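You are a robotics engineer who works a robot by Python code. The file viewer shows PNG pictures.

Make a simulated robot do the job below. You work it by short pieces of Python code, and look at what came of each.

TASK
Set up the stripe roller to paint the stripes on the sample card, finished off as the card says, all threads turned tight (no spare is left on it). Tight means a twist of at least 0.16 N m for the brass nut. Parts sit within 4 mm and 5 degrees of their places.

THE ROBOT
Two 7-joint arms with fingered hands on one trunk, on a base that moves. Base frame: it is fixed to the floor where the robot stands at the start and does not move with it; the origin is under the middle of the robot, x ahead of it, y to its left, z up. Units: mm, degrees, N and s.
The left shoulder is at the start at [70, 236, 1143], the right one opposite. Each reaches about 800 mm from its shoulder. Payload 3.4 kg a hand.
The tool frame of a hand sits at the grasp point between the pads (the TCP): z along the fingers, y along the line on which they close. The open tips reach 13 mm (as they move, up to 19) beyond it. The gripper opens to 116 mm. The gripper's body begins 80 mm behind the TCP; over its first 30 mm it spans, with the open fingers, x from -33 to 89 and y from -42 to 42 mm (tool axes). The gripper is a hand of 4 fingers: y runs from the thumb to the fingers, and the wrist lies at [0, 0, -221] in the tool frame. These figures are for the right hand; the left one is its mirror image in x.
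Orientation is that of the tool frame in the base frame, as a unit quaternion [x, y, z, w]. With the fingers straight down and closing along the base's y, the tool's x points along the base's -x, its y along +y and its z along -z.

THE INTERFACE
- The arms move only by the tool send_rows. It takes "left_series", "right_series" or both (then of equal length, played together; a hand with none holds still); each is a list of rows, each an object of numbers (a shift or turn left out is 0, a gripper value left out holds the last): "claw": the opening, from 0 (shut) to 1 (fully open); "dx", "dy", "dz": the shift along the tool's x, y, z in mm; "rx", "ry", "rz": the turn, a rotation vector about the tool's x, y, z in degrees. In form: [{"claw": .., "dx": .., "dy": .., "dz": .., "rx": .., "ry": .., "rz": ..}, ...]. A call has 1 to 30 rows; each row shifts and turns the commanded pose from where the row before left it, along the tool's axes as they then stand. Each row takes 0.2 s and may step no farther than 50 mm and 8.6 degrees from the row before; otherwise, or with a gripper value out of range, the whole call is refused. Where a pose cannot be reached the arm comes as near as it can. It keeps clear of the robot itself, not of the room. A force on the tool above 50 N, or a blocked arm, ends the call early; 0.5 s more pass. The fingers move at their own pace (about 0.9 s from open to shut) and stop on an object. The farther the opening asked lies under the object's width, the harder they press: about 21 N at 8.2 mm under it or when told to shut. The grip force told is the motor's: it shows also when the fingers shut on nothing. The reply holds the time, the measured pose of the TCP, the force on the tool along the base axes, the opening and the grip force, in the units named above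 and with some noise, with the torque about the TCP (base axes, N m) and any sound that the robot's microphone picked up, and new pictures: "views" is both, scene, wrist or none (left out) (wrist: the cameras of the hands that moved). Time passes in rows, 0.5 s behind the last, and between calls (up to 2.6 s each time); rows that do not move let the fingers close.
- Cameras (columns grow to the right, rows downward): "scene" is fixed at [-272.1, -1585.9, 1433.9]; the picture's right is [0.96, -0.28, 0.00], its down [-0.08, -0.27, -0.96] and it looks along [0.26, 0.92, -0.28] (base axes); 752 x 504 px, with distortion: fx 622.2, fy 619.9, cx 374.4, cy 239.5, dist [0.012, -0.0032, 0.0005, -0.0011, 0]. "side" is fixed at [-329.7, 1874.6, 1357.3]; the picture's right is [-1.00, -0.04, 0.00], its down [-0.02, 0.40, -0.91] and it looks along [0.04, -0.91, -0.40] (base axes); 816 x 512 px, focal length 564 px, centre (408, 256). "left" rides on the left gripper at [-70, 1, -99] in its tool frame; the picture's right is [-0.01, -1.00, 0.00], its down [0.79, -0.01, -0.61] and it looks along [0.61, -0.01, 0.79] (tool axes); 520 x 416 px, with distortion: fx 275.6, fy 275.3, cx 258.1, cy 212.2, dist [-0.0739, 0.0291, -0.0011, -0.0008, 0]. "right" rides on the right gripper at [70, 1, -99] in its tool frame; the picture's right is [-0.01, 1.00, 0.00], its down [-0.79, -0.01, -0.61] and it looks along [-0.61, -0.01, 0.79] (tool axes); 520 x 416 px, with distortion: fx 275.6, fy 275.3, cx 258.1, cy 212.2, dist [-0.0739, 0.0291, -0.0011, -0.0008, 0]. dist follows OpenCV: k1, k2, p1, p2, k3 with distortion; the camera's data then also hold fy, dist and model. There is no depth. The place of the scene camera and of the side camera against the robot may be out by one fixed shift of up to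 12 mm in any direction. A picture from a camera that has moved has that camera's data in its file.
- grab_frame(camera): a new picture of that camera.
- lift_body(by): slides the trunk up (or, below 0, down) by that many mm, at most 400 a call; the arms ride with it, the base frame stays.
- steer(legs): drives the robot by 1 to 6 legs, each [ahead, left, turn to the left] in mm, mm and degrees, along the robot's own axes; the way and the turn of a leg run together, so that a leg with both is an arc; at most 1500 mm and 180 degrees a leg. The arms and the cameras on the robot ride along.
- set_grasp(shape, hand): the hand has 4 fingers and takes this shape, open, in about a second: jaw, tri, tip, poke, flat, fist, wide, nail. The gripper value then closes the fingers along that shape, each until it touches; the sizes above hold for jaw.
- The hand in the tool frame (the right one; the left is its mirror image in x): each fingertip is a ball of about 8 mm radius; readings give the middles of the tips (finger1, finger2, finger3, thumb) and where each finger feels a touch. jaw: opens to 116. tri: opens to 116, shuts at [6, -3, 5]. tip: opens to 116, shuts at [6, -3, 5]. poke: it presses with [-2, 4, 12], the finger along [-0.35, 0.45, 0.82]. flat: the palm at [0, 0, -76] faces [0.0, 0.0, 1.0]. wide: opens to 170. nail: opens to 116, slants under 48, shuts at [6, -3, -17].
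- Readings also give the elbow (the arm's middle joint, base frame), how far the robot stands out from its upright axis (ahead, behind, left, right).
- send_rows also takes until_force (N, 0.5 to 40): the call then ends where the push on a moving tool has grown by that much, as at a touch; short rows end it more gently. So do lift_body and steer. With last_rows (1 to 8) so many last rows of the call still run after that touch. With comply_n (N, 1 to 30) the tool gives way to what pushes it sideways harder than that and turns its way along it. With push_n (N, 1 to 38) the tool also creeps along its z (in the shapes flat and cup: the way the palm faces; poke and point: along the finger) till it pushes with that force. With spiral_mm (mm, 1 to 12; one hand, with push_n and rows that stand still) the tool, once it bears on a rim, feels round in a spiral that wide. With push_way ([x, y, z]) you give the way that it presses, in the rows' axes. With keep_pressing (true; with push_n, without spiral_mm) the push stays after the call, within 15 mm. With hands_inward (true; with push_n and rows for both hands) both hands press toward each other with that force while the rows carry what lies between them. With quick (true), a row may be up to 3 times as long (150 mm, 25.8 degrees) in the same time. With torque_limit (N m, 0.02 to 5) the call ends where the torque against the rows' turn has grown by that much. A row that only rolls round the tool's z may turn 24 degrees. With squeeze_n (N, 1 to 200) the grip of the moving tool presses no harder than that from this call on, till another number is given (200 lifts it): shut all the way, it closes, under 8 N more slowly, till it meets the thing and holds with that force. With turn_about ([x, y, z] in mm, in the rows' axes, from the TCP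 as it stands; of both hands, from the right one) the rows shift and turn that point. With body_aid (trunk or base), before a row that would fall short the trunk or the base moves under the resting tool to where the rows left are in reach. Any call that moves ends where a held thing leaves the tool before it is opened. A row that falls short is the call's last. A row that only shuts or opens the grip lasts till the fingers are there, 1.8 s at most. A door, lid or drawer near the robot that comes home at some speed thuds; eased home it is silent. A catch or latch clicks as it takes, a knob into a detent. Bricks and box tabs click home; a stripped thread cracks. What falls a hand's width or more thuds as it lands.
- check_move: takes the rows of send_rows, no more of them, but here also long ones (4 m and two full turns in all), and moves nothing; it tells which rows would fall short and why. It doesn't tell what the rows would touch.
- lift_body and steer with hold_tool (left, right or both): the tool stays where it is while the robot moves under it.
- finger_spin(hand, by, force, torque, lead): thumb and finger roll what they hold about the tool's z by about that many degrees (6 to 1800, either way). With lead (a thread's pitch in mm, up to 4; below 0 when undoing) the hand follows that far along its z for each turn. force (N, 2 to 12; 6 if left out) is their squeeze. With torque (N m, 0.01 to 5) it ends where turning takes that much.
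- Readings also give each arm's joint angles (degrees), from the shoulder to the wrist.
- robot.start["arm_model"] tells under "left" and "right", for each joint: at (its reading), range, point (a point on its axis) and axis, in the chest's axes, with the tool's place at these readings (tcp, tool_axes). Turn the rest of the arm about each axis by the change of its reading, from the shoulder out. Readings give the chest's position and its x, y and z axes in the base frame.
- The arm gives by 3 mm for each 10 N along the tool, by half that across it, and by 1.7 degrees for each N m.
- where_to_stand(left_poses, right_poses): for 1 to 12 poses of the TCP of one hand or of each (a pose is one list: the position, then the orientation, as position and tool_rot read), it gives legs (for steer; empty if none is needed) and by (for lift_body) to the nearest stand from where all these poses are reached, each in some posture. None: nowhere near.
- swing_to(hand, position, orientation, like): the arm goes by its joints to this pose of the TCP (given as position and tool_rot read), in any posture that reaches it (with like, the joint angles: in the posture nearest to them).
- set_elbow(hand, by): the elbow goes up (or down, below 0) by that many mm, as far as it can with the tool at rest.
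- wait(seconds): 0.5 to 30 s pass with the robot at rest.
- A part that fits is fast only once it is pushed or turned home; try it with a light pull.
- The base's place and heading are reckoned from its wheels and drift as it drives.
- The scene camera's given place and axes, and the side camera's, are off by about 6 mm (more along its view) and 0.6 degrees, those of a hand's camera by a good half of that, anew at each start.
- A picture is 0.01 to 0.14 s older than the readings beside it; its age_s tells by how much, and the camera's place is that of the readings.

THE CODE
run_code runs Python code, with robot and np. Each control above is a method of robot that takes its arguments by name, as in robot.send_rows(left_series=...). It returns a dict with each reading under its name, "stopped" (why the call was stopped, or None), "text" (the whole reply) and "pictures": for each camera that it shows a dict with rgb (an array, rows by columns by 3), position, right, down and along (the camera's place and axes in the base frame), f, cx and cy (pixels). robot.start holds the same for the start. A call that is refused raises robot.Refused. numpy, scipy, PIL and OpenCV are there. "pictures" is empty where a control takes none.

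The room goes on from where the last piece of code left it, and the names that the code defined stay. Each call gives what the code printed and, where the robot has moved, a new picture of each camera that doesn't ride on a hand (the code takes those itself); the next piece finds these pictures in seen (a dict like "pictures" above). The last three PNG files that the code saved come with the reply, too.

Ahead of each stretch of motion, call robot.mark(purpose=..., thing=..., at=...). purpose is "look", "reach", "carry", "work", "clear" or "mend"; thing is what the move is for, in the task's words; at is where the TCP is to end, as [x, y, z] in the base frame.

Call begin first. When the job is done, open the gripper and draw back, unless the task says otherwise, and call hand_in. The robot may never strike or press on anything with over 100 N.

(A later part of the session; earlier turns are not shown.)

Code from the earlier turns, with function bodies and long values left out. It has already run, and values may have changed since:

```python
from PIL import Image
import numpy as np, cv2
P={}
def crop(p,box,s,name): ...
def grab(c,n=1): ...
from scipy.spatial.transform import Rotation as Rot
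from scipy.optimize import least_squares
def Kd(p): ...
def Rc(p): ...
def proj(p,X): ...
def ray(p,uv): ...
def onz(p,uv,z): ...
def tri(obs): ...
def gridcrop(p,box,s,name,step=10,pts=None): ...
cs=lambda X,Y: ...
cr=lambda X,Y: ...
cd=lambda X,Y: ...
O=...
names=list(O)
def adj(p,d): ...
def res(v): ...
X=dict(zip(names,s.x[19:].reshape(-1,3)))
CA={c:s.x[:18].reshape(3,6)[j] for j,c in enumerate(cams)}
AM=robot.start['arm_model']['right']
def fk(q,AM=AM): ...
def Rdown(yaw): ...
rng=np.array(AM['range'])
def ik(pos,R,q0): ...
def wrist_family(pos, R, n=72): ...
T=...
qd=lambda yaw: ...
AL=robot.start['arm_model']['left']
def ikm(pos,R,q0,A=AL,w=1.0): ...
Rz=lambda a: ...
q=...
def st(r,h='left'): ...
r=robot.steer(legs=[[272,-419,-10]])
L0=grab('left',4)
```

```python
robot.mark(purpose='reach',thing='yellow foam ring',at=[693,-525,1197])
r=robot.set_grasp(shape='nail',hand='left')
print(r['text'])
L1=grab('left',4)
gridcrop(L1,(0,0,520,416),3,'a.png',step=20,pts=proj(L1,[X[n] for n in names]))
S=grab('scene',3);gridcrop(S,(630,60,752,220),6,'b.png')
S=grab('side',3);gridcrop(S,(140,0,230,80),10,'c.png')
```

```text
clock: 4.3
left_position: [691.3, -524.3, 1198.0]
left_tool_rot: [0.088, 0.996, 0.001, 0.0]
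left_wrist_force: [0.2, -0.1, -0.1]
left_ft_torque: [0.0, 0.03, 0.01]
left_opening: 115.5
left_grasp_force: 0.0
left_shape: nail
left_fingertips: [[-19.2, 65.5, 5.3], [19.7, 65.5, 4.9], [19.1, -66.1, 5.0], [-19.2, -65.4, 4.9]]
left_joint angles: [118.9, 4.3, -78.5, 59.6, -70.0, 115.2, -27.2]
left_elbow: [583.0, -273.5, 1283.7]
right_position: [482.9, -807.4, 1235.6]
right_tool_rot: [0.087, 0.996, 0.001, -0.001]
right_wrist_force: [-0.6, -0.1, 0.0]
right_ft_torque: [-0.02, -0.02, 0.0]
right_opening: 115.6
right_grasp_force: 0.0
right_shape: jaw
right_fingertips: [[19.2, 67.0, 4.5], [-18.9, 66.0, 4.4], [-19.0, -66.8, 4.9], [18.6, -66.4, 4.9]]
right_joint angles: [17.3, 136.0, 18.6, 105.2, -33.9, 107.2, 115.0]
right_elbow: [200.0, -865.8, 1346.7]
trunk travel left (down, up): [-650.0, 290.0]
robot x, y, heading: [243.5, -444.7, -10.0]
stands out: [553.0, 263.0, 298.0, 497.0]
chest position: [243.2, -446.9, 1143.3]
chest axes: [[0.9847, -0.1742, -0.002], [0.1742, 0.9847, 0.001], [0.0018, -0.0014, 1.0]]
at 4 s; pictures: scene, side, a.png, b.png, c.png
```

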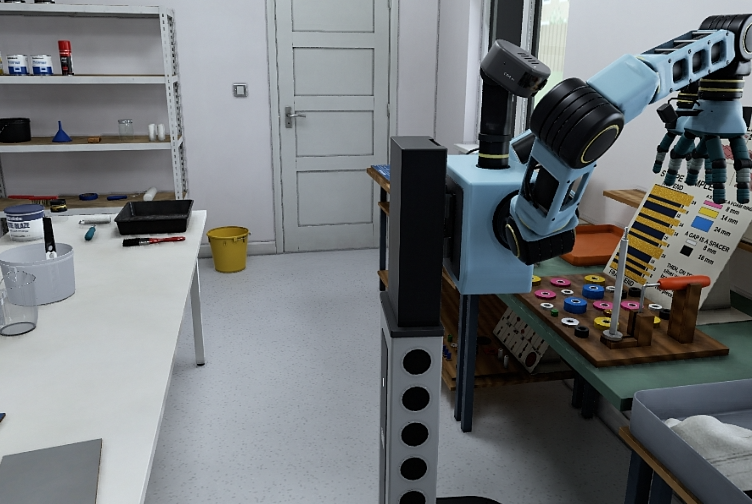

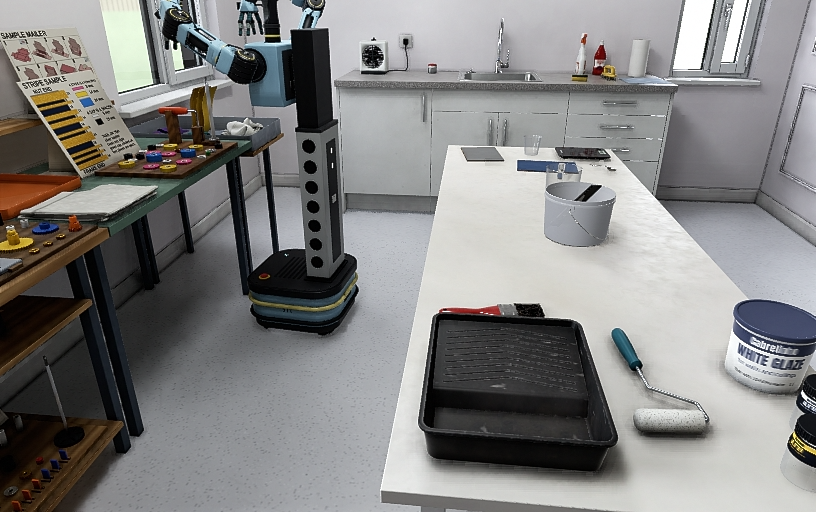

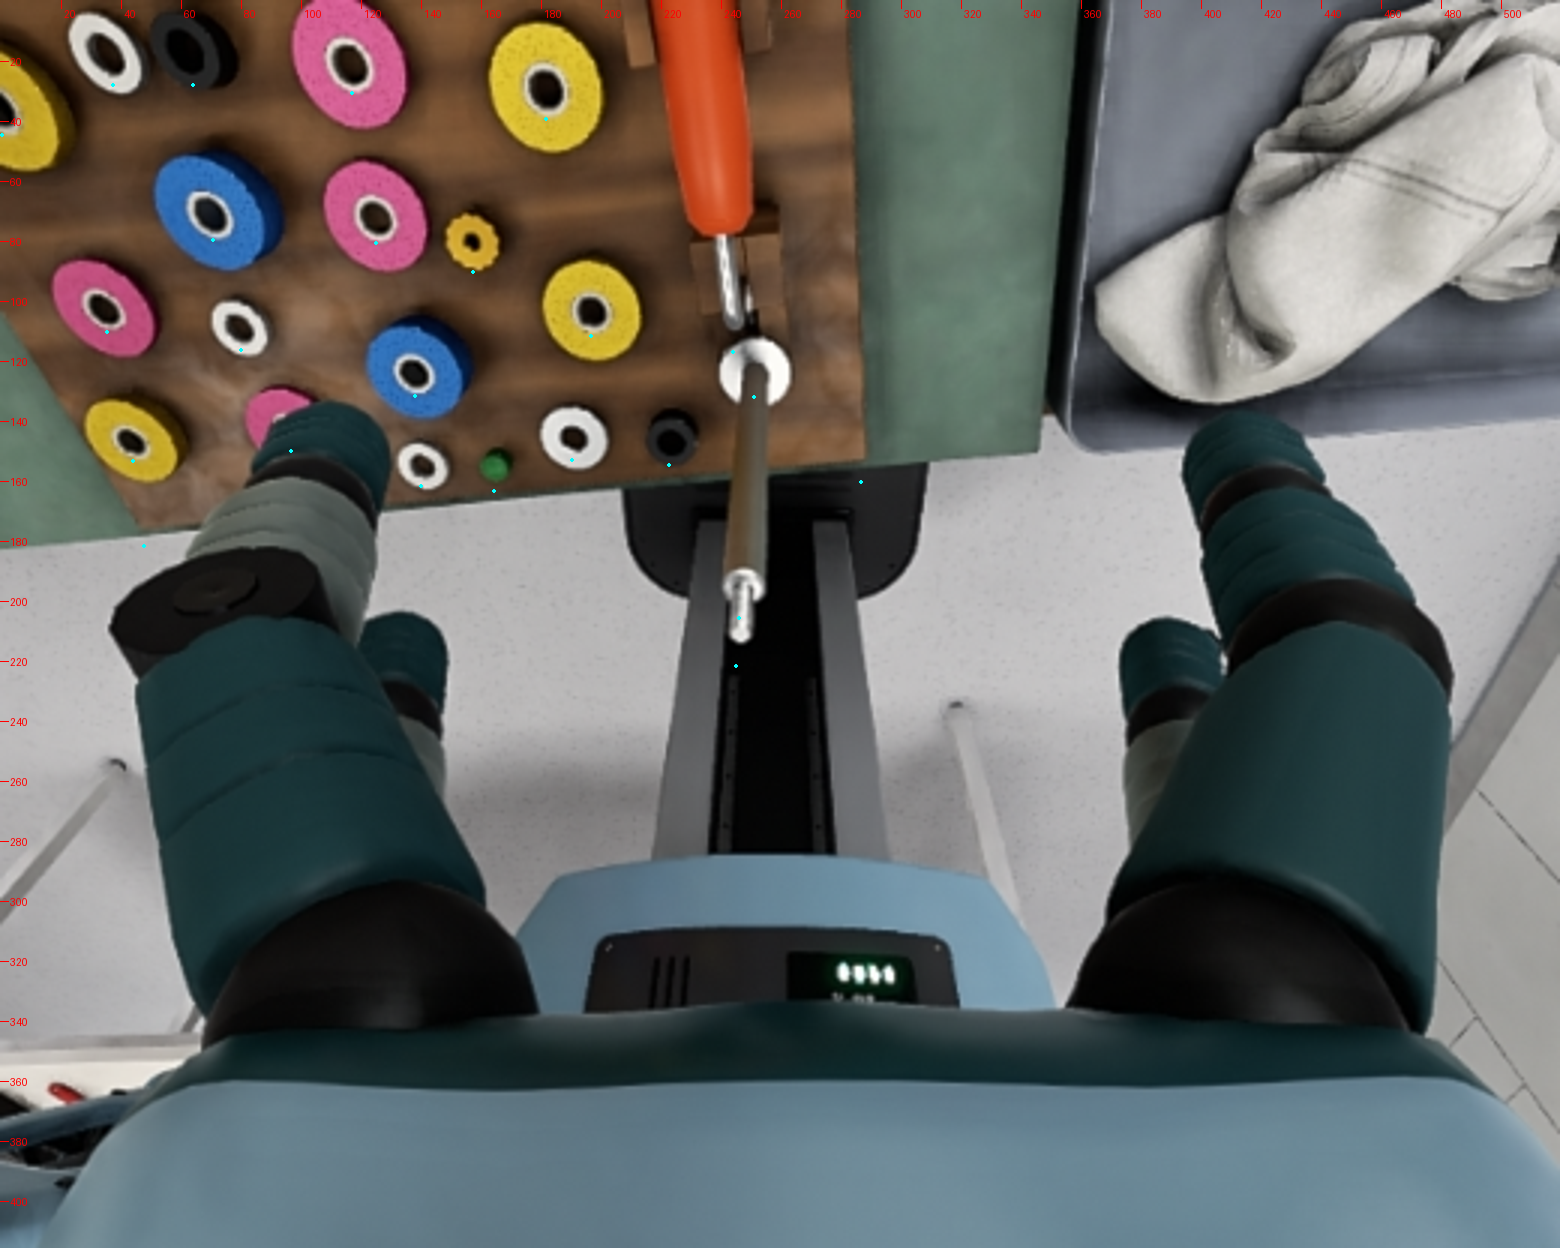

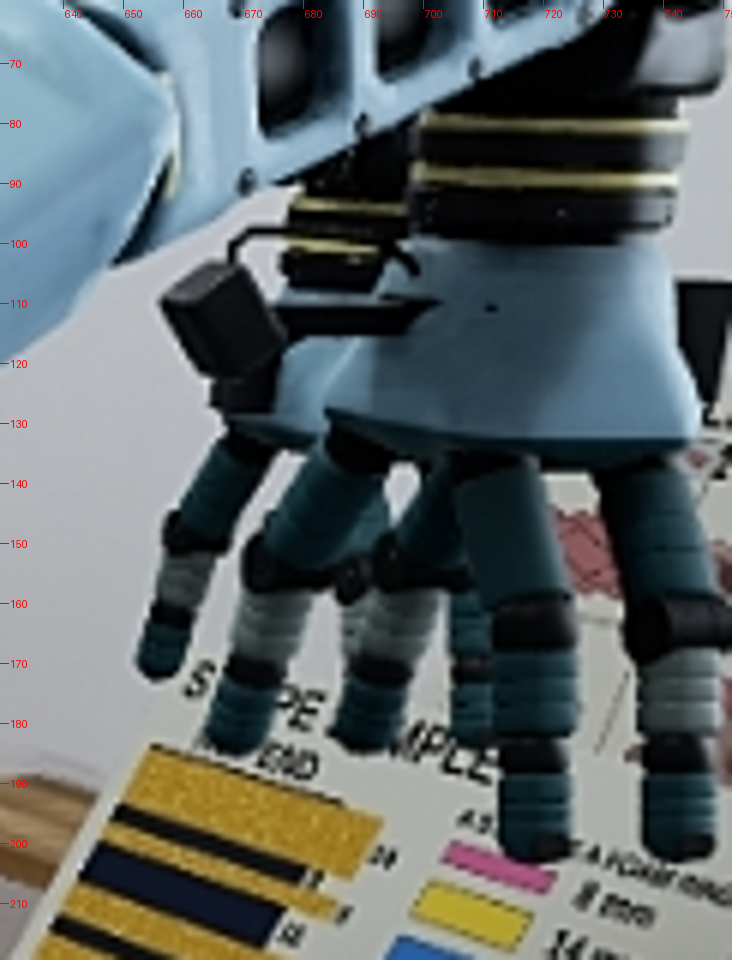

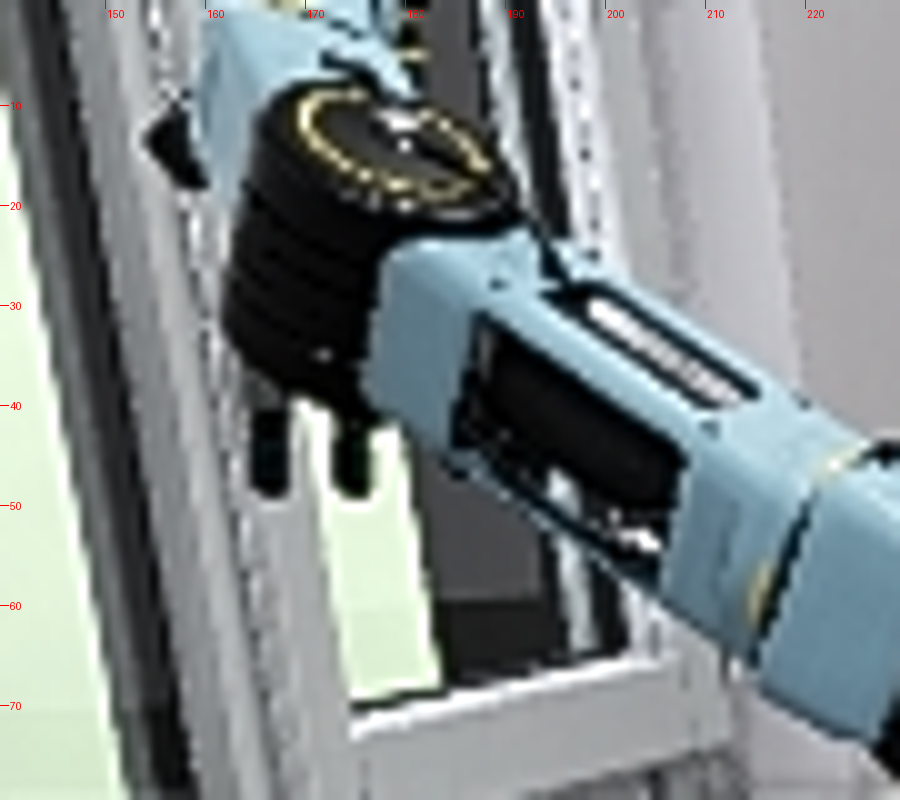

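```python
from scipy.spatial.transform import Slerp
from scipy.interpolate import PchipInterpolator
SHOTS={}
def shot(name,n=4):
    acc=0;ps=[];qs=[];cp=[];cR=[];F=[];tips=[]
    for i in range(n):
        r=robot.grab_frame(camera='left');p=r['pictures']['left']
        acc=acc+p['rgb'].astype(float);ps.append(r['left_position']);qs.append(r['left_tool_rot']);cp.append(p['position']);cR.append(Rc(p));F.append(r['left_wrist_force']);tips.append(r['left_fingertips'])
    p=dict(p);p['rgb']=np.clip(acc/n+.5,0,255).astype(np.uint8)
    p['tp']=np.mean(ps,0);p['tR']=Rot.from_quat(qs).mean().as_matrix();p['position']=np.mean(cp,0)
    M=Rot.from_matrix(np.array(cR)).mean().as_matrix();p['right'],p['down'],p['along']=M
    p['F']=np.mean(F,0);p['tips']=np.mean(tips,0);p['sd']=np.std(ps,0);p['r']={k:v for k,v in r.items() if k!='pictures'}
    SHOTS[name]=p;return p
s0=shot('s0',8);print(s0['tp'],s0['sd'],s0['tips'])
print('cam in tool',s0['tR'].T@(s0['position']-s0['tp']),(Rc(s0)@s0['tR']).round(4))
def yaw_of(R): return np.degrees(np.arctan2(-R[1,0],-R[0,0]))
def to_rows(p0,R0,poses):
    rows=[];p=np.array(p0,float);R=R0
    for pn,Rn,c in poses:
        d=R.T@(np.array(pn)-p);w=np.degrees(Rot.from_matrix(R.T@Rn).as_rotvec())
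        row=dict(dx=float(d[0]),dy=float(d[1]),dz=float(d[2]),rx=float(w[0]),ry=float(w[1]),rz=float(w[2]))
        if c is not None: row['claw']=float(np.clip(c,0,1))
        rows.append(row);p=np.array(pn,float);R=Rn
    return rows
def path(p0,R0,vias,R1,claw=None,c0=None,vmax=44,rot_span=(0,1),claw_span=(0,1),rad=45,wmax=8.2,nmin=1):
    # polyline with rounded corners, eased speed; the turn and the opening run along the way
    W=[np.array(p0,float)]+[np.array(v,float) for v in vias];pts=[W[0]]
    for i in range(1,len(W)-1):
        a,b,c=W[i-1],W[i],W[i+1];la,lc=np.linalg.norm(a-b),np.linalg.norm(c-b)
        ra=min(rad,la*(.5 if i>1 else .9));rc=min(rad,lc*(.5 if i<len(W)-2 else .9))
        A=b+(a-b)/la*ra;C=b+(c-b)/lc*rc
        for t in np.linspace(0,1,20):pts.append((1-t)**2*A+2*t*(1-t)*b+t*t*C)
    pts.append(W[-1]);pts=np.array(pts)
    s=np.r_[0,np.cumsum(np.linalg.norm(np.diff(pts,axis=0),axis=1)+1e-9)];Lt=s[-1]
    w=Rot.from_matrix(R0.T@R1).as_rotvec()
    for n in range(nmin,31):
        v=np.minimum(1,np.minimum((np.arange(n)+.8)/2.0,(n-np.arange(n)-.4)/2.5));u=np.cumsum(v)/v.sum()
        ur=np.clip((u-rot_span[0])/(rot_span[1]-rot_span[0]),0,1)
        if np.diff(np.r_[0,u]).max()*Lt<=vmax and np.diff(np.r_[0,ur]).max()*np.degrees(np.linalg.norm(w))<=wmax:break
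    else: raise ValueError('too long')
    poses=[]
    for ui,uri in zip(u,ur):
        p=np.array([np.interp(ui*Lt,s,pts[:,k]) for k in range(3)])
        c=None
        if claw is not None:
            c=claw if c0 is None else c0+(claw-c0)*np.clip((ui-claw_span[0])/(claw_span[1]-claw_span[0]),0,1)
        poses.append((p,R0@Rot.from_rotvec(w*uri).as_matrix(),c))
    return poses
poses=path(s0['tp'],s0['tR'],[[660,-400,1150],[647,-400,905]],Rdown(80),claw=74/116,c0=1,rot_span=(0,.8),rad=80)
rows=to_rows(s0['tp'],s0['tR'],poses);print(len(rows));print(np.array([list(p[0])+[yaw_of(p[1])] for p in poses]).round(0))
print(robot.check_move(left_series=rows)['text'])
```

```text
Traceback (most recent call last):
  File "code10", line 15, in <module>
    s0=shot('s0',8);print(s0['tp'],s0['sd'],s0['tips'])
  File "code10", line 9, in shot
    acc=acc+p['rgb'].astype(float);ps.append(r['left_position']);qs.append(r['left_tool_rot']);cp.append(p['position']);cR.append(Rc(p));F.append(r['left_wrist_force']);tips.append(r['left_fingertips'])
                                             ~^^^^^^^^^^^^^^^^^
KeyError: 'left_position'
at 4 s; pictures: none, as the robot has not moved
```

```python
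r2=robot.grab_frame(camera='left');print({k:v for k,v in r2.items() if k!='pictures'})
for i in range(4):
    p=robot.grab_frame(camera='left')['pictures']['left'];print(p['position'],p['right'],p['down'],p['along'])
for rr,pp in [(r,p),(robot.start,P['left'])]:
    R=Rot.from_quat(rr['left_tool_rot']).as_matrix();print(R.T@(pp['position']-rr['left_position']),(Rc(pp)@R).round(4))
```

```text
{'stopped': None, 'text': 'taken', 'taken': ''}
[ 762.1 -536.8 1295.9] [-0.1635 -0.9866 -0.001 ] [-0.7827  0.1291  0.6088] [-0.6005  0.1004 -0.7933]
[ 762.1 -536.8 1295.9] [-0.1635 -0.9866 -0.001 ] [-0.7827  0.1291  0.6088] [-0.6005  0.1004 -0.7933]
[ 762.1 -536.8 1295.9] [-0.1635 -0.9866 -0.001 ] [-0.7827  0.1291  0.6088] [-0.6005  0.1004 -0.7933]
[ 762.1 -536.8 1295.9] [-0.1635 -0.9866 -0.001 ] [-0.7827  0.1291  0.6088] [-0.6005  0.1004 -0.7933]
[-71.87767676   0.30265844 -97.91224633] [[-0.012  -0.9999 -0.001 ]
 [ 0.7933 -0.0089 -0.6087]
 [ 0.6087 -0.0081  0.7934]]
[-68.5          0.59279683 -98.19841441] [[-0.0085 -1.     -0.0046]
 [ 0.7948 -0.004  -0.6068]
 [ 0.6068 -0.0088  0.7948]]
at 4 s; pictures: none, as the robot has not moved
```

```python
from scipy.spatial.transform import Slerp
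SHOTS={};G={'r':r,'p':np.array([692.,-524.8,1197.5]),'R':Rot.from_quat(r['left_tool_rot']).as_matrix(),'c':1.0}
def shot(name,n=4):
    p=grab('left',n);r=G['r']
    p['tp']=np.array(r['left_position']);p['tR']=Rot.from_quat(r['left_tool_rot']).as_matrix();p['tips']=np.array(r['left_fingertips']);p['cp']=G['p'].copy();p['cR']=G['R'].copy()
    SHOTS[name]=p;return p
s0=shot('s0',8)
def yaw_of(R): return np.degrees(np.arctan2(-R[1,0],-R[0,0]))
def to_rows(p0,R0,poses):
    rows=[];p=np.array(p0,float);R=R0
    for pn,Rn,c in poses:
        d=R.T@(np.array(pn)-p);w=np.degrees(Rot.from_matrix(R.T@Rn).as_rotvec())
        row=dict(dx=float(d[0]),dy=float(d[1]),dz=float(d[2]),rx=float(w[0]),ry=float(w[1]),rz=float(w[2]))
        if c is not None: row['claw']=float(np.clip(c,0,1))
        rows.append(row);p=np.array(pn,float);R=Rn
    return rows
def path(p0,R0,vias,R1,claw=None,c0=None,vmax=44,rot_span=(0,1),claw_span=(0,1),rad=45,wmax=8.2,nmin=1):
    # polyline with rounded corners, eased speed; the turn and the opening run along the way
    W=[np.array(p0,float)]+[np.array(v,float) for v in vias];pts=[W[0]]
    for i in range(1,len(W)-1):
        a,b,c=W[i-1],W[i],W[i+1];la,lc=np.linalg.norm(a-b),np.linalg.norm(c-b)
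        ra=min(rad,la*(.5 if i>1 else .9));rc=min(rad,lc*(.5 if i<len(W)-2 else .9))
        A=b+(a-b)/la*ra;C=b+(c-b)/lc*rc
        for t in np.linspace(0,1,20):pts.append((1-t)**2*A+2*t*(1-t)*b+t*t*C)
    pts.append(W[-1]);pts=np.array(pts)
    s=np.r_[0,np.cumsum(np.linalg.norm(np.diff(pts,axis=0),axis=1)+1e-9)];Lt=s[-1]
    w=Rot.from_matrix(R0.T@R1).as_rotvec()
    for n in range(nmin,31):
        v=np.minimum(1,np.minimum((np.arange(n)+.8)/2.0,(n-np.arange(n)-.4)/2.5));u=np.cumsum(v)/v.sum()
        ur=np.clip((u-rot_span[0])/(rot_span[1]-rot_span[0]),0,1)
        if np.diff(np.r_[0,u]).max()*Lt<=vmax and np.diff(np.r_[0,ur]).max()*np.degrees(np.linalg.norm(w))<=wmax:break
    else: raise ValueError('too long')
    poses=[]
    for ui,uri in zip(u,ur):
        p=np.array([np.interp(ui*Lt,s,pts[:,k]) for k in range(3)])
        c=None
        if claw is not None:
            c=claw if c0 is None else c0+(claw-c0)*np.clip((ui-claw_span[0])/(claw_span[1]-claw_span[0]),0,1)
        poses.append((p,R0@Rot.from_rotvec(w*uri).as_matrix(),c))
    return poses
poses=path(G['p'],G['R'],[[660,-400,1150],[647,-400,905]],Rdown(80),claw=74/116,c0=1,rot_span=(0,.9),rad=80)
rows=to_rows(G['p'],G['R'],poses);print(len(rows));print(np.array([list(p[0])+[yaw_of(p[1])] for p in poses]).round(0))
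print(robot.check_move(left_series=rows)['text'])
```

```text
15
[[ 689. -515. 1194.   -7.]
 [ 684. -492. 1185.   -0.]
 [ 677. -467. 1175.    7.]
 [ 671. -444. 1162.   15.]
 [ 665. -424. 1144.   23.]
 [ 661. -410. 1121.   30.]
 [ 658. -402. 1095.   38.]
 [ 656. -400. 1067.   45.]
 [ 654. -400. 1040.   53.]
 [ 653. -400. 1012.   61.]
 [ 651. -400.  984.   68.]
 [ 650. -400.  957.   76.]
 [ 648. -400.  929.   80.]
 [ 647. -400.  912.   80.]
 [ 647. -400.  905.   80.]]
every row is in reach
left fingertips at the last pose, as now bent (base frame): [[584.0, -370.0, 900.0], [577.0, -407.0, 900.0], [707.0, -430.0, 900.0], [714.0, -392.0, 900.0]]
at 4 s; pictures: scene, side
```

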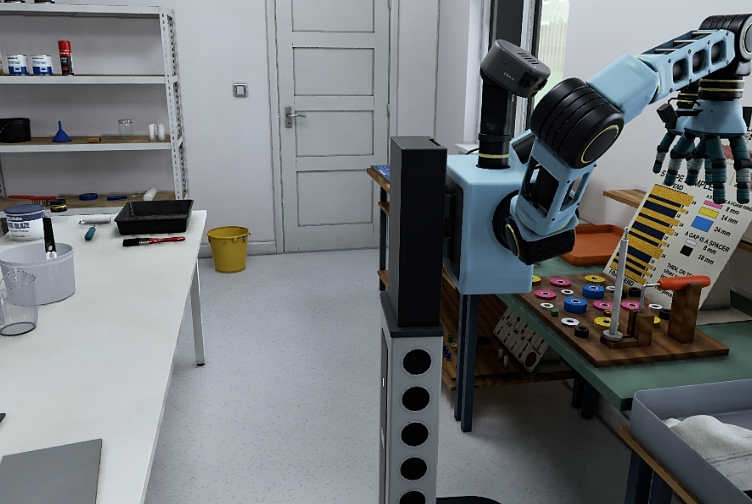

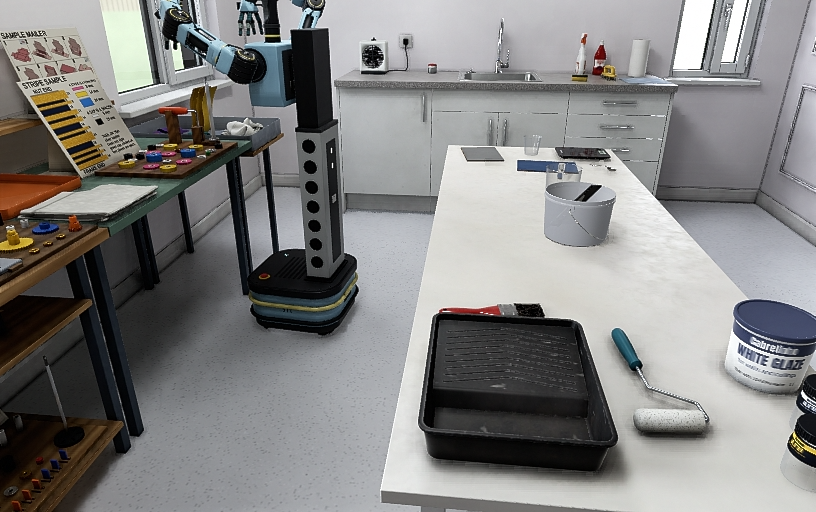

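```python
LOG=[]
def run(poses,quiet=False,**kw):
    rows=to_rows(G['p'],G['R'],poses)
    r=robot.send_rows(left_series=rows,**kw);G['r']=r
    G['p']=np.array(poses[-1][0],float);G['R']=poses[-1][1]
    if poses[-1][2] is not None:G['c']=poses[-1][2]
    err=np.array(r['left_position'])-G['p'];LOG.append((G['p'].copy(),G['R'].copy(),r))
    if not quiet: st(r);print('   err',err.round(1),'elbow',r['left_elbow'],'q',r['left_joint angles'])
    return r
robot.mark(purpose='reach',thing='yellow foam ring',at=[647,-400,905])
r=run(poses);print(r['text'])
s1=shot('s1')
print(s1['cR'].T@(s1['position']-s1['tp']))
gridcrop(s1,(0,0,520,416),3,'a.png',step=20,pts=proj(s1,[X[n] for n in names]))
```

```text
t 8.6 stop None pos [ 646.5 -399.5  906.9] rpy [ 0.1 -0.1 79.9] F [0.8, -0.9, 0.2] T [0.01, 0.0, 0.05] open 73.6 grip 0.0
   err [-0.5  0.5  1.9] elbow [589.7, -114.6, 1219.8] q [112.7, 38.8, -116.5, 119.4, -80.0, 71.5, 74.8]
clock: 8.6
left_position: [646.5, -399.5, 906.9]
left_tool_rot: [-0.642, 0.767, 0.001, 0.0]
left_wrist_force: [0.8, -0.9, 0.2]
left_ft_torque: [0.01, 0.0, 0.05]
left_opening: 73.6
left_grasp_force: 0.0
left_shape: nail
left_fingertips: [[-18.7, 44.7, 4.7], [19.2, 45.1, 5.0], [18.6, -44.6, 4.5], [-19.2, -44.8, 4.9]]
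left_joint angles: [112.7, 38.8, -116.5, 119.4, -80.0, 71.5, 74.8]
left_elbow: [589.7, -114.6, 1219.8]
right_position: [483.0, -807.0, 1235.6]
right_tool_rot: [0.087, 0.996, 0.001, -0.001]
right_wrist_force: [-0.1, 0.5, 0.8]
right_ft_torque: [0.02, 0.01, 0.01]
right_opening: 115.6
right_grasp_force: 0.0
right_shape: jaw
right_fingertips: [[19.2, 67.0, 4.5], [-18.9, 66.0, 4.4], [-19.0, -66.8, 4.9], [18.6, -66.4, 4.9]]
right_joint angles: [17.3, 136.0, 18.6, 105.1, -33.9, 107.2, 114.9]
right_elbow: [200.0, -865.8, 1346.7]
left joints allow a turn about the tool's z of: [240.0, -110.0]
trunk travel left (down, up): [-650.0, 290.0]
robot x, y, heading: [243.4, -444.7, -10.0]
stands out: [459.0, 263.0, 457.0, 496.0]
chest position: [243.0, -445.3, 1142.9]
chest axes: [[0.9847, -0.1742, -0.0018], [0.1742, 0.9847, 0.0005], [0.0017, -0.0008, 1.0]]
[-71.48965177   1.13123373 -98.9       ]
at 9 s; pictures: scene, side, a.png
```

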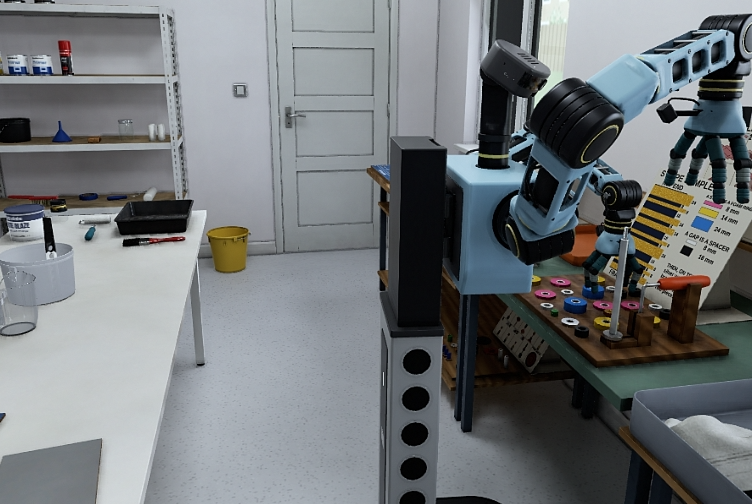

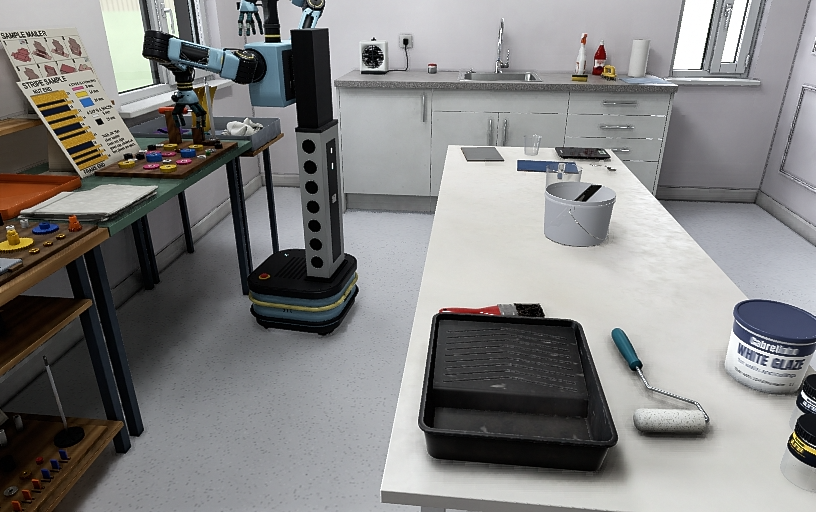

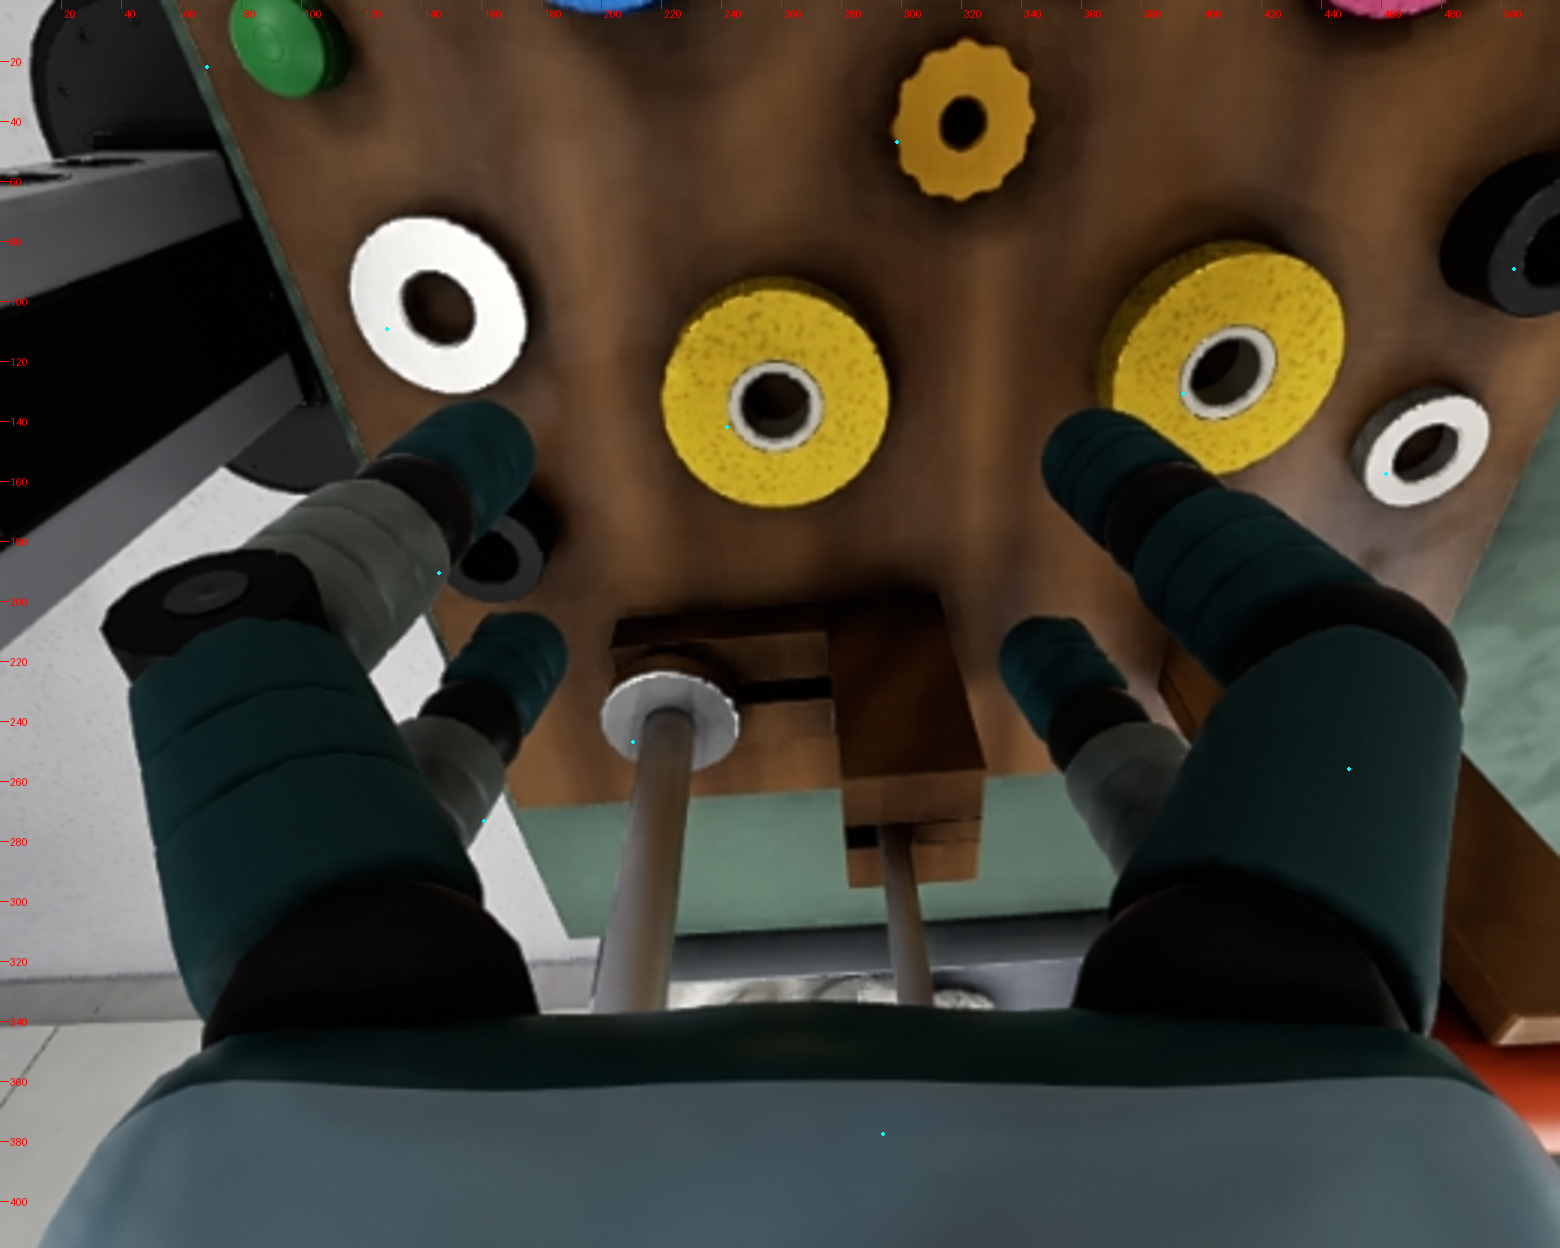

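```python
from scipy.ndimage import map_coordinates,gaussian_filter1d,gaussian_filter
def feat(p,kind):
    I=p['rgb'].astype(float)
    if kind=='white':return I.min(2)
    if kind=='lum':return I.mean(2)
    if kind=='Y':return np.minimum(I[...,0],I[...,1])-I[...,2]*0.0
    if kind=='P':return I[...,0]*.5+I[...,2]*.5
    if kind=='B':return I[...,2]
    if kind=='G':return I[...,1]-I[...,0]
    if kind=='K':return np.log(I.mean(2)+8)*60
def edges(p,C,r,sign,kind,w=2.0,n=72,thr=6,th=None):
    F=feat(p,kind);th=np.linspace(0,2*np.pi,n,endpoint=False) if th is None else th;rs=np.linspace(r-w,r+w,41)
    Q=np.array(C)+np.stack([np.outer(np.cos(th),rs),np.outer(np.sin(th),rs),np.zeros((len(th),41))],-1)
    uv=proj(p,Q.reshape(-1,3)).reshape(len(th),41,2)
    V=map_coordinates(F,[uv[...,1],uv[...,0]],order=1,mode='nearest');out=[]
    for i in range(len(th)):
        if uv[i].min()<1 or uv[i,:,0].max()>F.shape[1]-2 or uv[i,:,1].max()>F.shape[0]-2:continue
        ppx=np.linalg.norm(uv[i,-1]-uv[i,0])/40
        g=sign*gaussian_filter1d(V[i],min(6,.5/ppx),order=1,mode='nearest')/ppx;k=int(np.argmax(g))
        if k<2 or k>38 or g[k]<thr:continue
        d=.5*(g[k-1]-g[k+1])/(g[k-1]-2*g[k]+g[k+1]-1e-9);out.append(uv[i,k]+d*(uv[i,k+1]-uv[i,k-1])/2)
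    return np.array(out).reshape(-1,2)
def fitc(p,C,r,sign,kind,ws=(2.5,1.5,1.2),fixr=False,**kw):
    C=np.array(C,float)
    for w in ws:
        e=edges(p,C,r,sign,kind,w,**kw)
        if len(e)<12:return None
        Q=onz(p,e,C[2])[:,:2]
        s=least_squares(lambda v:np.linalg.norm(Q-v[:2],axis=1)-(r if fixr else v[2]),[C[0],C[1],r],loss='cauchy',f_scale=.2)
        C[:2]=s.x[:2];r=r if fixr else s.x[2]
    ok=np.abs(s.fun)<.5
    return dict(C=C,r=r,e=e[ok],n=int(ok.sum()),rms=float(np.sqrt(np.mean(s.fun[ok]**2))))
def find(p,C,ri,ro,kind='white',span=20,step=1.):
    # coarse search: bright annulus between ri and ro round a dark hole
    F=feat(p,kind);th=np.linspace(0,2*np.pi,16,endpoint=False);U=np.c_[np.cos(th),np.sin(th),0*th]
    g=np.arange(-span,span+.1,step);D=np.array([(a,b,0) for a in g for b in g])+C
    def m(r):
        uv=proj(p,(D[:,None]+U*r).reshape(-1,3));return map_coordinates(F,[uv[:,1],uv[:,0]],order=1,mode='nearest').reshape(len(D),-1)
    a=m((ri+ro)/2);sc=a.mean(1)-.5*a.std(1)-.5*m(ri*.6).mean(1)-.5*m(ro+2).mean(1);return D[np.argmax(sc)]
ZB=800.3
H={n:O[n][3] for n in names if n[0] in 'YPBWK' and len(n)==2};H.update(washer=8,nut=14,cap=16)
OBS={}
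def measure(sn,ns,guess,span=8,cam=None):
    p=cam or SHOTS[sn];out={}
    for n in ns:
        C=np.array(guess[n],float)
        if n[0] in 'YPB':
            C=find(p,C,8,10.5,span=span);a=fitc(p,C,8,1,'white',ws=(2,1.5,1.2));b=fitc(p,C,10.8,-1,'white',ws=(2,1.5,1.2))
        elif n[0]=='W':
            C=find(p,C,8,16,span=span);a=fitc(p,C,8,1,'white');b=fitc(p,C,16,-1,'white')
        elif n=='washer':
            C=find(p,C,8,21,span=span);a=fitc(p,C,8,1,'white');b=fitc(p,C,21,-1,'white')
        elif n=='nut':
            C=find(p,C,4.5,13,'Y',span=span);a=fitc(p,C,4.7,1,'Y');b=a
        if a is None or b is None: print(n,'none');continue
        out[n]=(a['C']+b['C'])/2;OBS[(sn,n)]=proj(p,out[n])[0]
        print(sn,n,a['C'].round(1),round(a['r'],2),a['n'],b['C'].round(1),round(b['r'],2),b['n'])
    return out
g={n:X[n]+[14,0,0] for n in X}
m0=measure('s0',['Y1','Y3','Y4','P2','P3','P4','B1','B2','W1','W2','W3','washer','nut'],g)
m1=measure('s1',['Y3','Y4','W5','washer','nut'],g,span=10)
for n,a in [('Y3',fitc(s1,m1['Y3'],28,-1,'Y'))]:print(a['C'],a['r'],a['n'])
gridcrop(s0,(200,150,300,230),12,'a.png')
gridcrop(s1,(80,0,360,280),5,'b.png',pts=[OBS[k] for k in OBS if k[0]=='s1'])
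```

```text
s0 Y1 [620.9 -94.1 814.5] 8.03 71 [620.5 -94.2 814.5] 11.74 63
s0 Y3 [ 645.5 -411.   814.4] 8.12 72 [ 645.2 -410.9  814.4] 11.4 71
s0 Y4 [ 754.6 -419.7  814.3] 8.34 71 [ 754.5 -419.8  814.3] 11.39 62
s0 P2 [ 697.2 -125.4  808.4] 8.27 68 [ 697.1 -125.2  808.4] 11.77 66
s0 P3 [ 713.8 -306.9  808.4] 8.36 71 [ 713.8 -306.8  808.4] 11.54 72
s0 P4 [ 782.2 -325.   808.3] 8.37 70 [ 782.3 -324.9  808.3] 11.43 71
s0 B1 [ 632.3 -300.4  824.5] 8.26 71 [ 632.3 -300.2  824.5] 11.82 72
s0 B2 [ 733.2 -227.6  824.5] 8.23 72 [ 733.3 -227.4  824.5] 11.65 68
s0 W1 [ 568.9 -271.9  808.4] 8.06 68 [ 568.8 -271.7  808.4] 15.82 72
s0 W2 [ 672.6 -199.6  808.5] 8.19 71 [ 672.4 -199.5  808.5] 15.75 70
s0 W3 [ 807.3 -206.9  808.4] 8.39 69 [ 807.3 -206.8  808.4] 15.82 71
s0 washer [ 571.  -375.8  809. ] 8.5 69 [ 570.7 -375.6  809. ] 20.6 72
s0 nut [ 693.3 -357.2  814.2] 4.39 72 [ 693.3 -357.2  814.2] 4.39 72
s1 Y3 [ 644.8 -403.2  814.4] 8.45 71 [ 644.7 -403.6  814.4] 11.03 72
s1 Y4 [ 752.5 -412.1  814.3] 8.36 72 [ 752.9 -412.4  814.3] 11.03 70
s1 W5 [ 812.5 -445.3  808.3] 8.29 72 [ 812.9 -445.4  808.3] 15.51 72
s1 washer [ 571.1 -368.2  809. ] 8.6 70 [ 570.9 -368.3  809. ] 20.12 72
s1 nut [ 692.2 -350.6  814.2] 4.87 69 [ 692.2 -350.6  814.2] 4.87 69
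[ 644.82443517 -403.33097921  814.43771052] 27.147533144553602 71
at 9 s; pictures: a.png, b.png
```

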